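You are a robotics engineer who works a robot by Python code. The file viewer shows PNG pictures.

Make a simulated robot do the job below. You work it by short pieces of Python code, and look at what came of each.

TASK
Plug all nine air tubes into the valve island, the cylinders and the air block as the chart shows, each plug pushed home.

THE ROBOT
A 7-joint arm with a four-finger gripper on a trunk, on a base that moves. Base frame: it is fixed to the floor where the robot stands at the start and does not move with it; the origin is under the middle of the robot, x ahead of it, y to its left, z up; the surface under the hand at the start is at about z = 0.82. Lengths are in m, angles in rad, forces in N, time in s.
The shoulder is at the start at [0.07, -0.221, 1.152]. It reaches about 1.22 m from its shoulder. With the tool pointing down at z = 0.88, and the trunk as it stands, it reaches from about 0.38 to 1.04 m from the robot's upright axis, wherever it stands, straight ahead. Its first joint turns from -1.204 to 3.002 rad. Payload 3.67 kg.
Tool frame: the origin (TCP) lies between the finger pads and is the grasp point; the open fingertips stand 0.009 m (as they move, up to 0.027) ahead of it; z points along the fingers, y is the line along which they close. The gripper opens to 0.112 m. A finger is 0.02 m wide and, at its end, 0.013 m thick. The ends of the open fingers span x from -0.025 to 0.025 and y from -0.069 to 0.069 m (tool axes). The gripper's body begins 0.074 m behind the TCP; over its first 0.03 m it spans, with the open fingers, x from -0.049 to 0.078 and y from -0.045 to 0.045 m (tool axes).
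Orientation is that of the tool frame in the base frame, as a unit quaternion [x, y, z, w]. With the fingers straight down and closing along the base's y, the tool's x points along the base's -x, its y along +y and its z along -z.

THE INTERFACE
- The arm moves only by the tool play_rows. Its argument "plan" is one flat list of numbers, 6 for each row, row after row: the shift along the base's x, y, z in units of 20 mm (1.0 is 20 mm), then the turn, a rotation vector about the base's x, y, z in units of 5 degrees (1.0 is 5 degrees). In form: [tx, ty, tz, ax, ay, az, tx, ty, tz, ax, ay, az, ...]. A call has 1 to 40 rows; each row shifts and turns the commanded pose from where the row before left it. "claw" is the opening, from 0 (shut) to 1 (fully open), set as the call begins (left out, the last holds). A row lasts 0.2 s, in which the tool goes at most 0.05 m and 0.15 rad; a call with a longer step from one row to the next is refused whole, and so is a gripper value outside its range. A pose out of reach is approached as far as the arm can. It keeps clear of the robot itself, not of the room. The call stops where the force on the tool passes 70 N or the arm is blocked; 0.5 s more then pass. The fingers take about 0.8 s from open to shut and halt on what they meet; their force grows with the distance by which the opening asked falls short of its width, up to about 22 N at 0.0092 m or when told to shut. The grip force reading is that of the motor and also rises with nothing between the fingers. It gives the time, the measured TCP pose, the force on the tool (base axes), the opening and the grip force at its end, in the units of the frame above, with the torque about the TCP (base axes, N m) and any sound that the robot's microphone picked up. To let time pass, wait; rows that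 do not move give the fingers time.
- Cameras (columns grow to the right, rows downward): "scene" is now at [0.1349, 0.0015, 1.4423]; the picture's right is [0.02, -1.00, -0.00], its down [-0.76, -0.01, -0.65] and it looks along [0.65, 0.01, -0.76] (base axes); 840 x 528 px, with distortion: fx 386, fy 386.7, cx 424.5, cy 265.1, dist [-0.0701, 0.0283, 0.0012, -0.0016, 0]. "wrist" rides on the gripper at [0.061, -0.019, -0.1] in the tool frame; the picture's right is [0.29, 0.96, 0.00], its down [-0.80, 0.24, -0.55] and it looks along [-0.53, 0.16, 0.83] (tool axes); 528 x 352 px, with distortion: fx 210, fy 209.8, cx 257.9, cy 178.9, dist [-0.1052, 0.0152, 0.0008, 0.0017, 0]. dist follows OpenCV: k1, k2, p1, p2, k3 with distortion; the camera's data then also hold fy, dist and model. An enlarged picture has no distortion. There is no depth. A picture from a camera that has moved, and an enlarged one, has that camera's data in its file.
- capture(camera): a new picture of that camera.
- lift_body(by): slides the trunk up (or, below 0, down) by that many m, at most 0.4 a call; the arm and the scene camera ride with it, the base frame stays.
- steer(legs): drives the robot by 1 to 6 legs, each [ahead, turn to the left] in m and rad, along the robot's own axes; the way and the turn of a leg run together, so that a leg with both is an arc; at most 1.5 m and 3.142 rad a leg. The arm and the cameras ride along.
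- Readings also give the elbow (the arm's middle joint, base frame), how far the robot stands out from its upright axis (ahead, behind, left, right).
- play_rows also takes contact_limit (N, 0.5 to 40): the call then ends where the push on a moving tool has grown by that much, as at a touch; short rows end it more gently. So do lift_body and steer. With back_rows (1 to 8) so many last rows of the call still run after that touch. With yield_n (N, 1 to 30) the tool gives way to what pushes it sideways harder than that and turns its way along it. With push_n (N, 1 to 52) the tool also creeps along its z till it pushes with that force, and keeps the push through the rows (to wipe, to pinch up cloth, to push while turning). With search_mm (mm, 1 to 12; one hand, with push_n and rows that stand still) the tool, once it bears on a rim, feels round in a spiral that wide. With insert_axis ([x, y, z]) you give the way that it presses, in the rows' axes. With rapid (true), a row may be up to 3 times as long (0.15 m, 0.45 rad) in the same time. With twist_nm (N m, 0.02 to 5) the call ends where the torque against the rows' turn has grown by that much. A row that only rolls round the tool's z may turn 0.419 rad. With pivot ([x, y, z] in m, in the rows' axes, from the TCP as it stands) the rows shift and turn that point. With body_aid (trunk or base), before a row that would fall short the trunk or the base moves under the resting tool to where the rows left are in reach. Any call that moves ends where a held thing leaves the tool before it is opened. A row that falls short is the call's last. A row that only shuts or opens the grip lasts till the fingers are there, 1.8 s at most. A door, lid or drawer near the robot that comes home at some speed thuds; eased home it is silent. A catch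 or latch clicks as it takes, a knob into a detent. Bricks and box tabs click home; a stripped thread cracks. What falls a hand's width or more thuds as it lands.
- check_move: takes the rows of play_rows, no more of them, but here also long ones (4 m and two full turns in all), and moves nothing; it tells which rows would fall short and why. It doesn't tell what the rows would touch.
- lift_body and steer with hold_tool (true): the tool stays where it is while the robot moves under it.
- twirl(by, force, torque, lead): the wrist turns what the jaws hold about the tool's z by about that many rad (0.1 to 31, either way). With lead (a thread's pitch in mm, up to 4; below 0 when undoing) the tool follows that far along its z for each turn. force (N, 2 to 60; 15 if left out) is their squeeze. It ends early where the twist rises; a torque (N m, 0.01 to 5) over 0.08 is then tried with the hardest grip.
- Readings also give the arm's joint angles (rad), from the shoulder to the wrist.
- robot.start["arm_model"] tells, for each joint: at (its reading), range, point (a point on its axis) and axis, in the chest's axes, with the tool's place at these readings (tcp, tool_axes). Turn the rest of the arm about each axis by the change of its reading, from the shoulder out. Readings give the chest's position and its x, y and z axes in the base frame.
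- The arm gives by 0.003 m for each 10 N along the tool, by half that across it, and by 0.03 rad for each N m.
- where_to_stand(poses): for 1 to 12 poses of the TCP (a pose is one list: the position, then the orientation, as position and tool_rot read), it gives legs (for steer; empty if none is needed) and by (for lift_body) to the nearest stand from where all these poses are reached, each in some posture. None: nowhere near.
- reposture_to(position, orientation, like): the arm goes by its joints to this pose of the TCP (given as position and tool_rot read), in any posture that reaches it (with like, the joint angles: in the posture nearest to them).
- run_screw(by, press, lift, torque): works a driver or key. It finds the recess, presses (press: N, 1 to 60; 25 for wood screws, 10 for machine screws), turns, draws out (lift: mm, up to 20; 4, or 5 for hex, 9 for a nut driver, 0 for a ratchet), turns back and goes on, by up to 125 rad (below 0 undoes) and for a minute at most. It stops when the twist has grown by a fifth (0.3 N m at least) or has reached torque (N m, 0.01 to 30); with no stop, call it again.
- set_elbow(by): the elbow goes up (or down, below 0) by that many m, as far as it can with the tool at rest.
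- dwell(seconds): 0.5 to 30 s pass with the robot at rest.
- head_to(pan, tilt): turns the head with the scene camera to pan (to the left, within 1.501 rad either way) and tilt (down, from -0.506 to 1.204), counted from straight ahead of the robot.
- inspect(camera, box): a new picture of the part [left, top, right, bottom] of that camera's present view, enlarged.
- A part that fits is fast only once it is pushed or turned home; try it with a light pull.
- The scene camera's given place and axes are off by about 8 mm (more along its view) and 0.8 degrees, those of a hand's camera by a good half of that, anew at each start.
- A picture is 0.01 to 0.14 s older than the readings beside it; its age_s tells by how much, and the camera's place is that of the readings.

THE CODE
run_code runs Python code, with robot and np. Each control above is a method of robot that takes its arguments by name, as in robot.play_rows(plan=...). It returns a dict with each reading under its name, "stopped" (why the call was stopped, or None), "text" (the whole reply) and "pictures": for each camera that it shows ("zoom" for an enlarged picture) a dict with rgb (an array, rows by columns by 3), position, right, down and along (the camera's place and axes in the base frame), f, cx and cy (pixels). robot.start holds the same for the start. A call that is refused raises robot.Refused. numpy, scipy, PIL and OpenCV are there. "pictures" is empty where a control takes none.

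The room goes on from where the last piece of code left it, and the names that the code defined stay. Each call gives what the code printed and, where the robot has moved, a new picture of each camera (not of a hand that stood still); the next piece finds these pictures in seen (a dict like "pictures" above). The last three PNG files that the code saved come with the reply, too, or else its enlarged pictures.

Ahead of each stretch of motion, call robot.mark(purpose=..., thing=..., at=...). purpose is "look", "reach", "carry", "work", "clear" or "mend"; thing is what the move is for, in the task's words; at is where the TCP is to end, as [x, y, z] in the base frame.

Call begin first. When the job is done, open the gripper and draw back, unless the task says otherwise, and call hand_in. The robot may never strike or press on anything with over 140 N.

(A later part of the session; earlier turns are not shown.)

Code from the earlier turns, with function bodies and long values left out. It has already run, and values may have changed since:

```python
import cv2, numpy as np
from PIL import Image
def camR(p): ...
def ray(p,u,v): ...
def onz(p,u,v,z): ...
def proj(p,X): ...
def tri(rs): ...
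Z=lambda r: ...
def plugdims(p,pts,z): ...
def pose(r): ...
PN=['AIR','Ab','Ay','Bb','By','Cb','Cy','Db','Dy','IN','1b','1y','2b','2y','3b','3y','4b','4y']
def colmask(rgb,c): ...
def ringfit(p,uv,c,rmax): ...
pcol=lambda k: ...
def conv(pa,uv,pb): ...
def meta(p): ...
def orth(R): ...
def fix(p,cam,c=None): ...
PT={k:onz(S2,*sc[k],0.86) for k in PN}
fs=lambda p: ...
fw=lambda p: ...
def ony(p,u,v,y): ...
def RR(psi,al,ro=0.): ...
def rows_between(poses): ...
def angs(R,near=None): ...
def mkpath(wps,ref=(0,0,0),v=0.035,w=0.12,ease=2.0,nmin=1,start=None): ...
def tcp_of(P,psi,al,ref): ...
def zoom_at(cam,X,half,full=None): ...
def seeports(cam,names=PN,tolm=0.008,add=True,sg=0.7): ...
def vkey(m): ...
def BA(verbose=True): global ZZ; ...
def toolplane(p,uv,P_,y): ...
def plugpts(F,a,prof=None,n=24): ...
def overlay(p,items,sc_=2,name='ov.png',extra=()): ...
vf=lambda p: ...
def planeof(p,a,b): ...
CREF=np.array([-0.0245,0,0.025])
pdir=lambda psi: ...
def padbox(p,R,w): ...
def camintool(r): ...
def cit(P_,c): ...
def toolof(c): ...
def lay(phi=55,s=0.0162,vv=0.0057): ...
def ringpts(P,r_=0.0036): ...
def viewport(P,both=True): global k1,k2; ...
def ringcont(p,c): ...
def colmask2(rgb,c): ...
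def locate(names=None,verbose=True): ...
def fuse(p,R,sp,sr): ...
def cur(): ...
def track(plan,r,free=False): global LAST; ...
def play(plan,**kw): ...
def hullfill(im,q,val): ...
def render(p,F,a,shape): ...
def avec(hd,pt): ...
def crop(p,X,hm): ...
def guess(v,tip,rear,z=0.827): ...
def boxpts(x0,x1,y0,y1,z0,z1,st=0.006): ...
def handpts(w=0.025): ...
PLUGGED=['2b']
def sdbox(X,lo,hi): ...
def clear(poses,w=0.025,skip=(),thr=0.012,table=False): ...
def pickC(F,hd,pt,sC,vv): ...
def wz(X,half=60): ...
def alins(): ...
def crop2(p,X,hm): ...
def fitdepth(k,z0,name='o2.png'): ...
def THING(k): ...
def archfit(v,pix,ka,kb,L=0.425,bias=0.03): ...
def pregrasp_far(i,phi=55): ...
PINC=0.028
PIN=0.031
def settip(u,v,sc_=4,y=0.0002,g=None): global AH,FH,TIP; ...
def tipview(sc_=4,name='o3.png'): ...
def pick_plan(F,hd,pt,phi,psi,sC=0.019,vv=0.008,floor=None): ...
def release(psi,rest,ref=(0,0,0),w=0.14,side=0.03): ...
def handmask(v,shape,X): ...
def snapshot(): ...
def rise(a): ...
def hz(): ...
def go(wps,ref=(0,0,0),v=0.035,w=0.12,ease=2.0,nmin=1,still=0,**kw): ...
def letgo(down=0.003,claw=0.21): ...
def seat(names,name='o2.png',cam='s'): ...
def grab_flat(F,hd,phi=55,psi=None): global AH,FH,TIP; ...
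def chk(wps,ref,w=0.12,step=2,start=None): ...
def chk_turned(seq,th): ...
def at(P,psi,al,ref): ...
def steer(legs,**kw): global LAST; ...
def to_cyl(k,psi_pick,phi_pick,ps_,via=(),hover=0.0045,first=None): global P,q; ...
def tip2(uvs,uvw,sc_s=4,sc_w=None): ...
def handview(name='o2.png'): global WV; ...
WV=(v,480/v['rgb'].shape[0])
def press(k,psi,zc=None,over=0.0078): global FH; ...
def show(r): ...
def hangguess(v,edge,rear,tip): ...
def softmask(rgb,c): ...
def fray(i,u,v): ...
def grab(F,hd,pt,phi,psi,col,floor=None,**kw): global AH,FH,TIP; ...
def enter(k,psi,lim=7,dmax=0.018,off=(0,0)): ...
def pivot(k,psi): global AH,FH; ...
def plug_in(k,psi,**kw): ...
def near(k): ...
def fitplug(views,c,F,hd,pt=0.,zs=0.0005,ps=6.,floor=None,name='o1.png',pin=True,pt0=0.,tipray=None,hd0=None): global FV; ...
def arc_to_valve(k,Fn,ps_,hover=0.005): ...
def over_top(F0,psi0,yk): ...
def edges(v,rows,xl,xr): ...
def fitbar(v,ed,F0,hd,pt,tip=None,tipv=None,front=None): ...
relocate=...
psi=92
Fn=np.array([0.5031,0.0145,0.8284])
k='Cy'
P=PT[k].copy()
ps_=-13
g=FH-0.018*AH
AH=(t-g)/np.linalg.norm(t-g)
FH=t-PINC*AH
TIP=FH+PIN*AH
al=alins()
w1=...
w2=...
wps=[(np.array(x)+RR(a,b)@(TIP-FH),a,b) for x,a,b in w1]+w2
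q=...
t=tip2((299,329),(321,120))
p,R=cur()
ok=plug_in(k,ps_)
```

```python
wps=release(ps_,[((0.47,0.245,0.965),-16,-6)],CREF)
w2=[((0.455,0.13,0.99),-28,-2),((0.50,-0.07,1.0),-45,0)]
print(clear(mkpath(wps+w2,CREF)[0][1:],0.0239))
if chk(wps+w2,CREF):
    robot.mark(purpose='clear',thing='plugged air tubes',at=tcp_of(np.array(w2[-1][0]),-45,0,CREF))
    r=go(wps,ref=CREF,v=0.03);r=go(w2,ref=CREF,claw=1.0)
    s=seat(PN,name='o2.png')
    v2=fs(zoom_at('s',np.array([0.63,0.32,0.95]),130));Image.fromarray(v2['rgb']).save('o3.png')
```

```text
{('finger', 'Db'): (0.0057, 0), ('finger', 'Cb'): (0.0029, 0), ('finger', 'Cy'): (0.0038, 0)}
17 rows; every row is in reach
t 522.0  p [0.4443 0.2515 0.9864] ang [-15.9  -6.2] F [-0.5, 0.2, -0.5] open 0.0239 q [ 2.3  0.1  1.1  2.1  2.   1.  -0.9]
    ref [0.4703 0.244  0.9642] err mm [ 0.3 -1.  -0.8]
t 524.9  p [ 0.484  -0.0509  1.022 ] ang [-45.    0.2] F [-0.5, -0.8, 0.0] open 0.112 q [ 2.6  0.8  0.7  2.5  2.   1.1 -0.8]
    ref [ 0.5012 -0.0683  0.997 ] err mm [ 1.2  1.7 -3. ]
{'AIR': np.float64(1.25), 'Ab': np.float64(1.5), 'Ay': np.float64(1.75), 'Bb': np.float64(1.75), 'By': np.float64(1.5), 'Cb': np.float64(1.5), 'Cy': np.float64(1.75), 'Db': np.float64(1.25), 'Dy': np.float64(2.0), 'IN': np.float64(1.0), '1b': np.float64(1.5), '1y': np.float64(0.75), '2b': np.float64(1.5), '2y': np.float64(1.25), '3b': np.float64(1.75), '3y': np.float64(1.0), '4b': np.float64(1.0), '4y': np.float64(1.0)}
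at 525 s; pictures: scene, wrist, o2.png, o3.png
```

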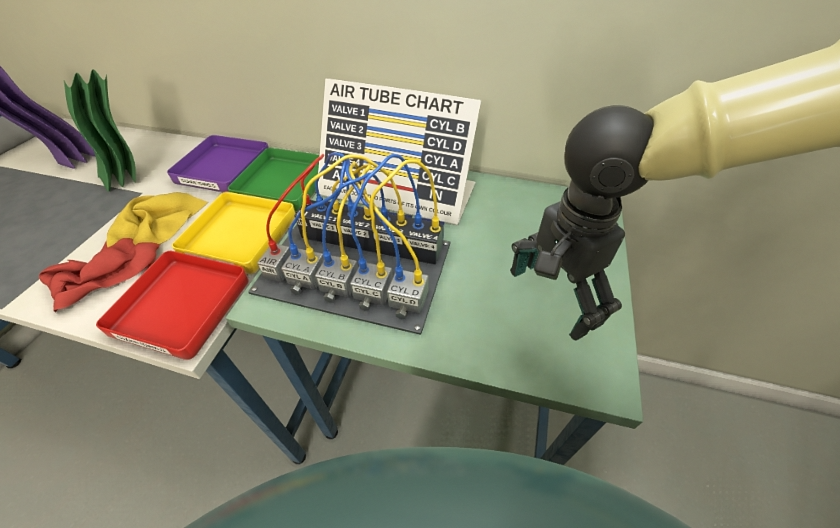

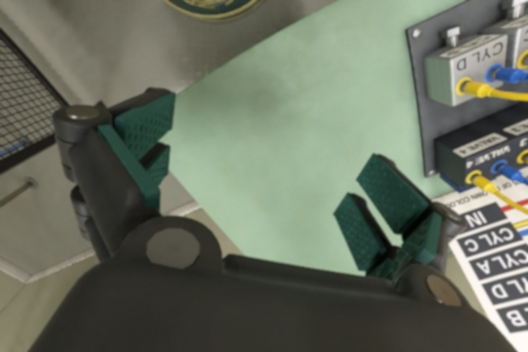

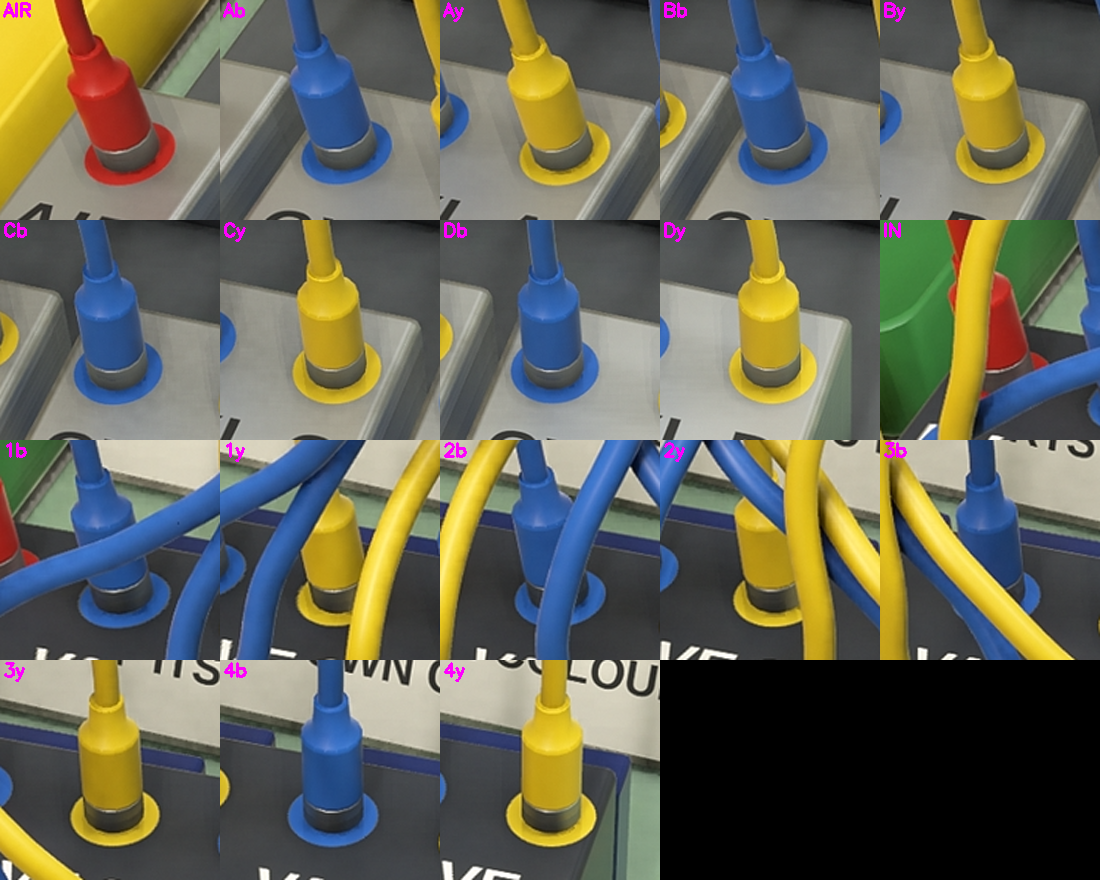

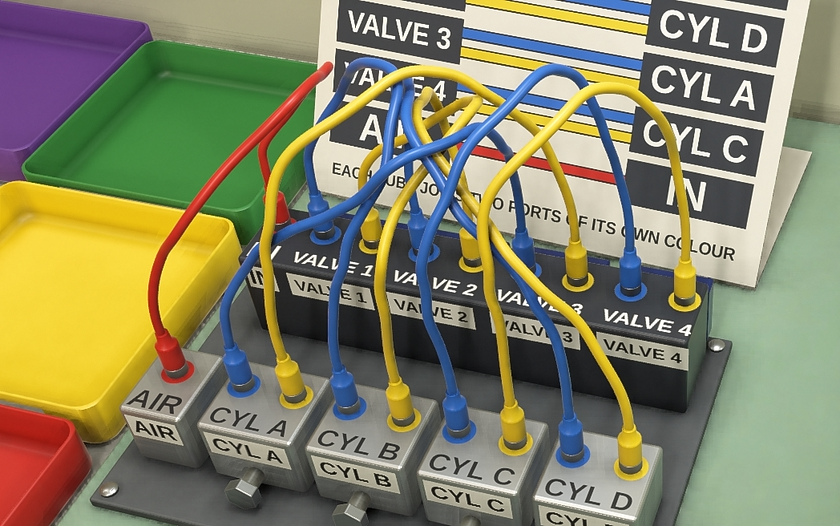

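```python
r=robot.dwell(seconds=3);print(r['text'][:300])
import io,contextlib
res={n:[] for n in PN}
for j in range(3):
    with contextlib.redirect_stdout(io.StringIO()): s=seat(PN,name='o2.png')
    for n in PN: res[n].append(s[n])
print({n:round(float(np.mean(x)),2) for n,x in res.items()})
ims=[]
for n in ['AIR','Ay','Bb','Cy','Db','Dy']:
    z=crop2(fs(zoom_at('s',PT[n]+[0,0,.005],70)),PT[n]+[0,0,0.004],0.014);ims.append(cv2.resize(z['rgb'],(330,330),interpolation=cv2.INTER_CUBIC))
Image.fromarray(np.concatenate([np.concatenate(ims[:3],1),np.concatenate(ims[3:],1)])).save('o1.png')
```

```text
time_s: 527.9
position: [0.4836, -0.0493, 1.0222]
tool_rot: [0.383, 0.924, -0.002, -0.002]
force: [-0.1, -0.4, 0.3]
mean force: [0.0, 0.01, 0.0]
wrist_torque: [-0.01, 0.01, -0.01]
opening: 0.112
grasp_force: 0.0
joint angles: [2.56, 0.773, 0.73, 2.464, 1.995, 1.073, -0.826]
elbow: [0.4351, -0.4774, 
{'AIR': 1.25, 'Ab': 1.5, 'Ay': 1.75, 'Bb': 1.75, 'By': 1.5, 'Cb': 1.5, 'Cy': 1.75, 'Db': 1.25, 'Dy': 1.75, 'IN': 1.0, '1b': 1.5, '1y': 0.75, '2b': 1.58, '2y': 1.5, '3b': 1.75, '3y': 1.0, '4b': 1.17, '4y': 1.0}
at 528 s; pictures: scene, wrist, o2.png, o1.png
```

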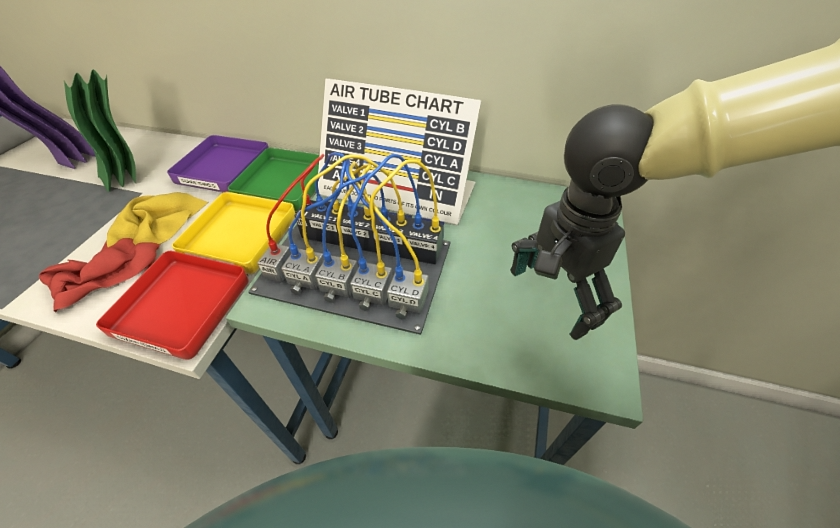

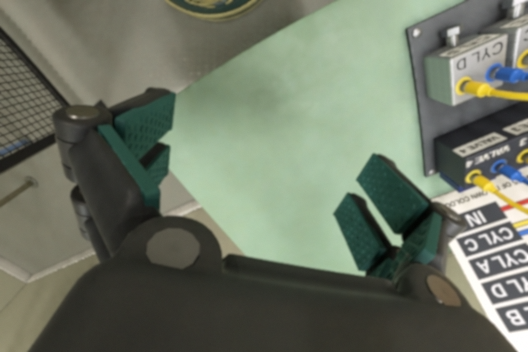

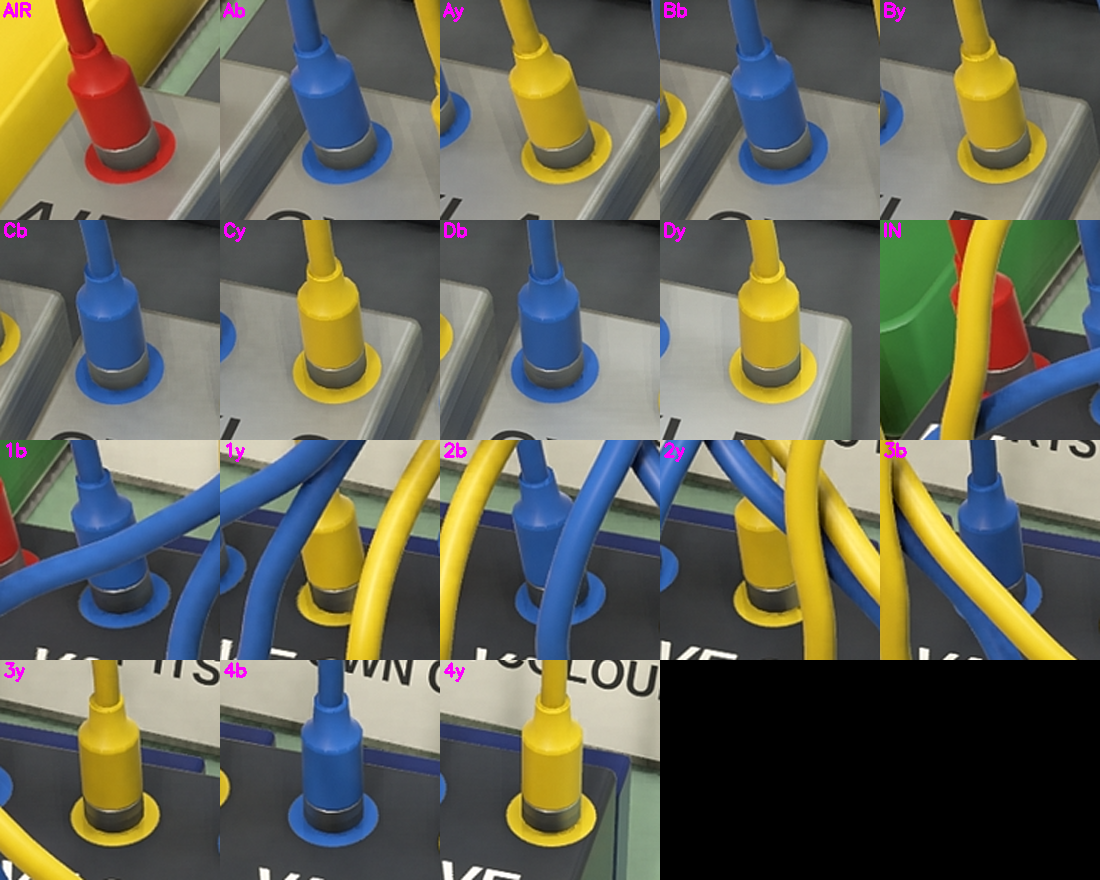

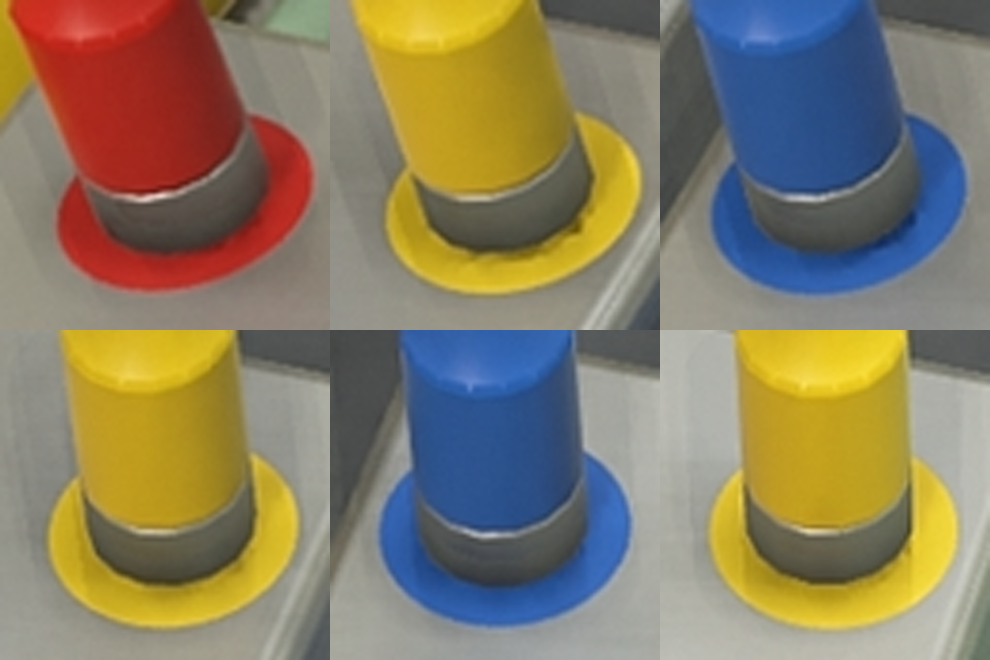

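Request:
hand_in()

```text
Handed in.
```

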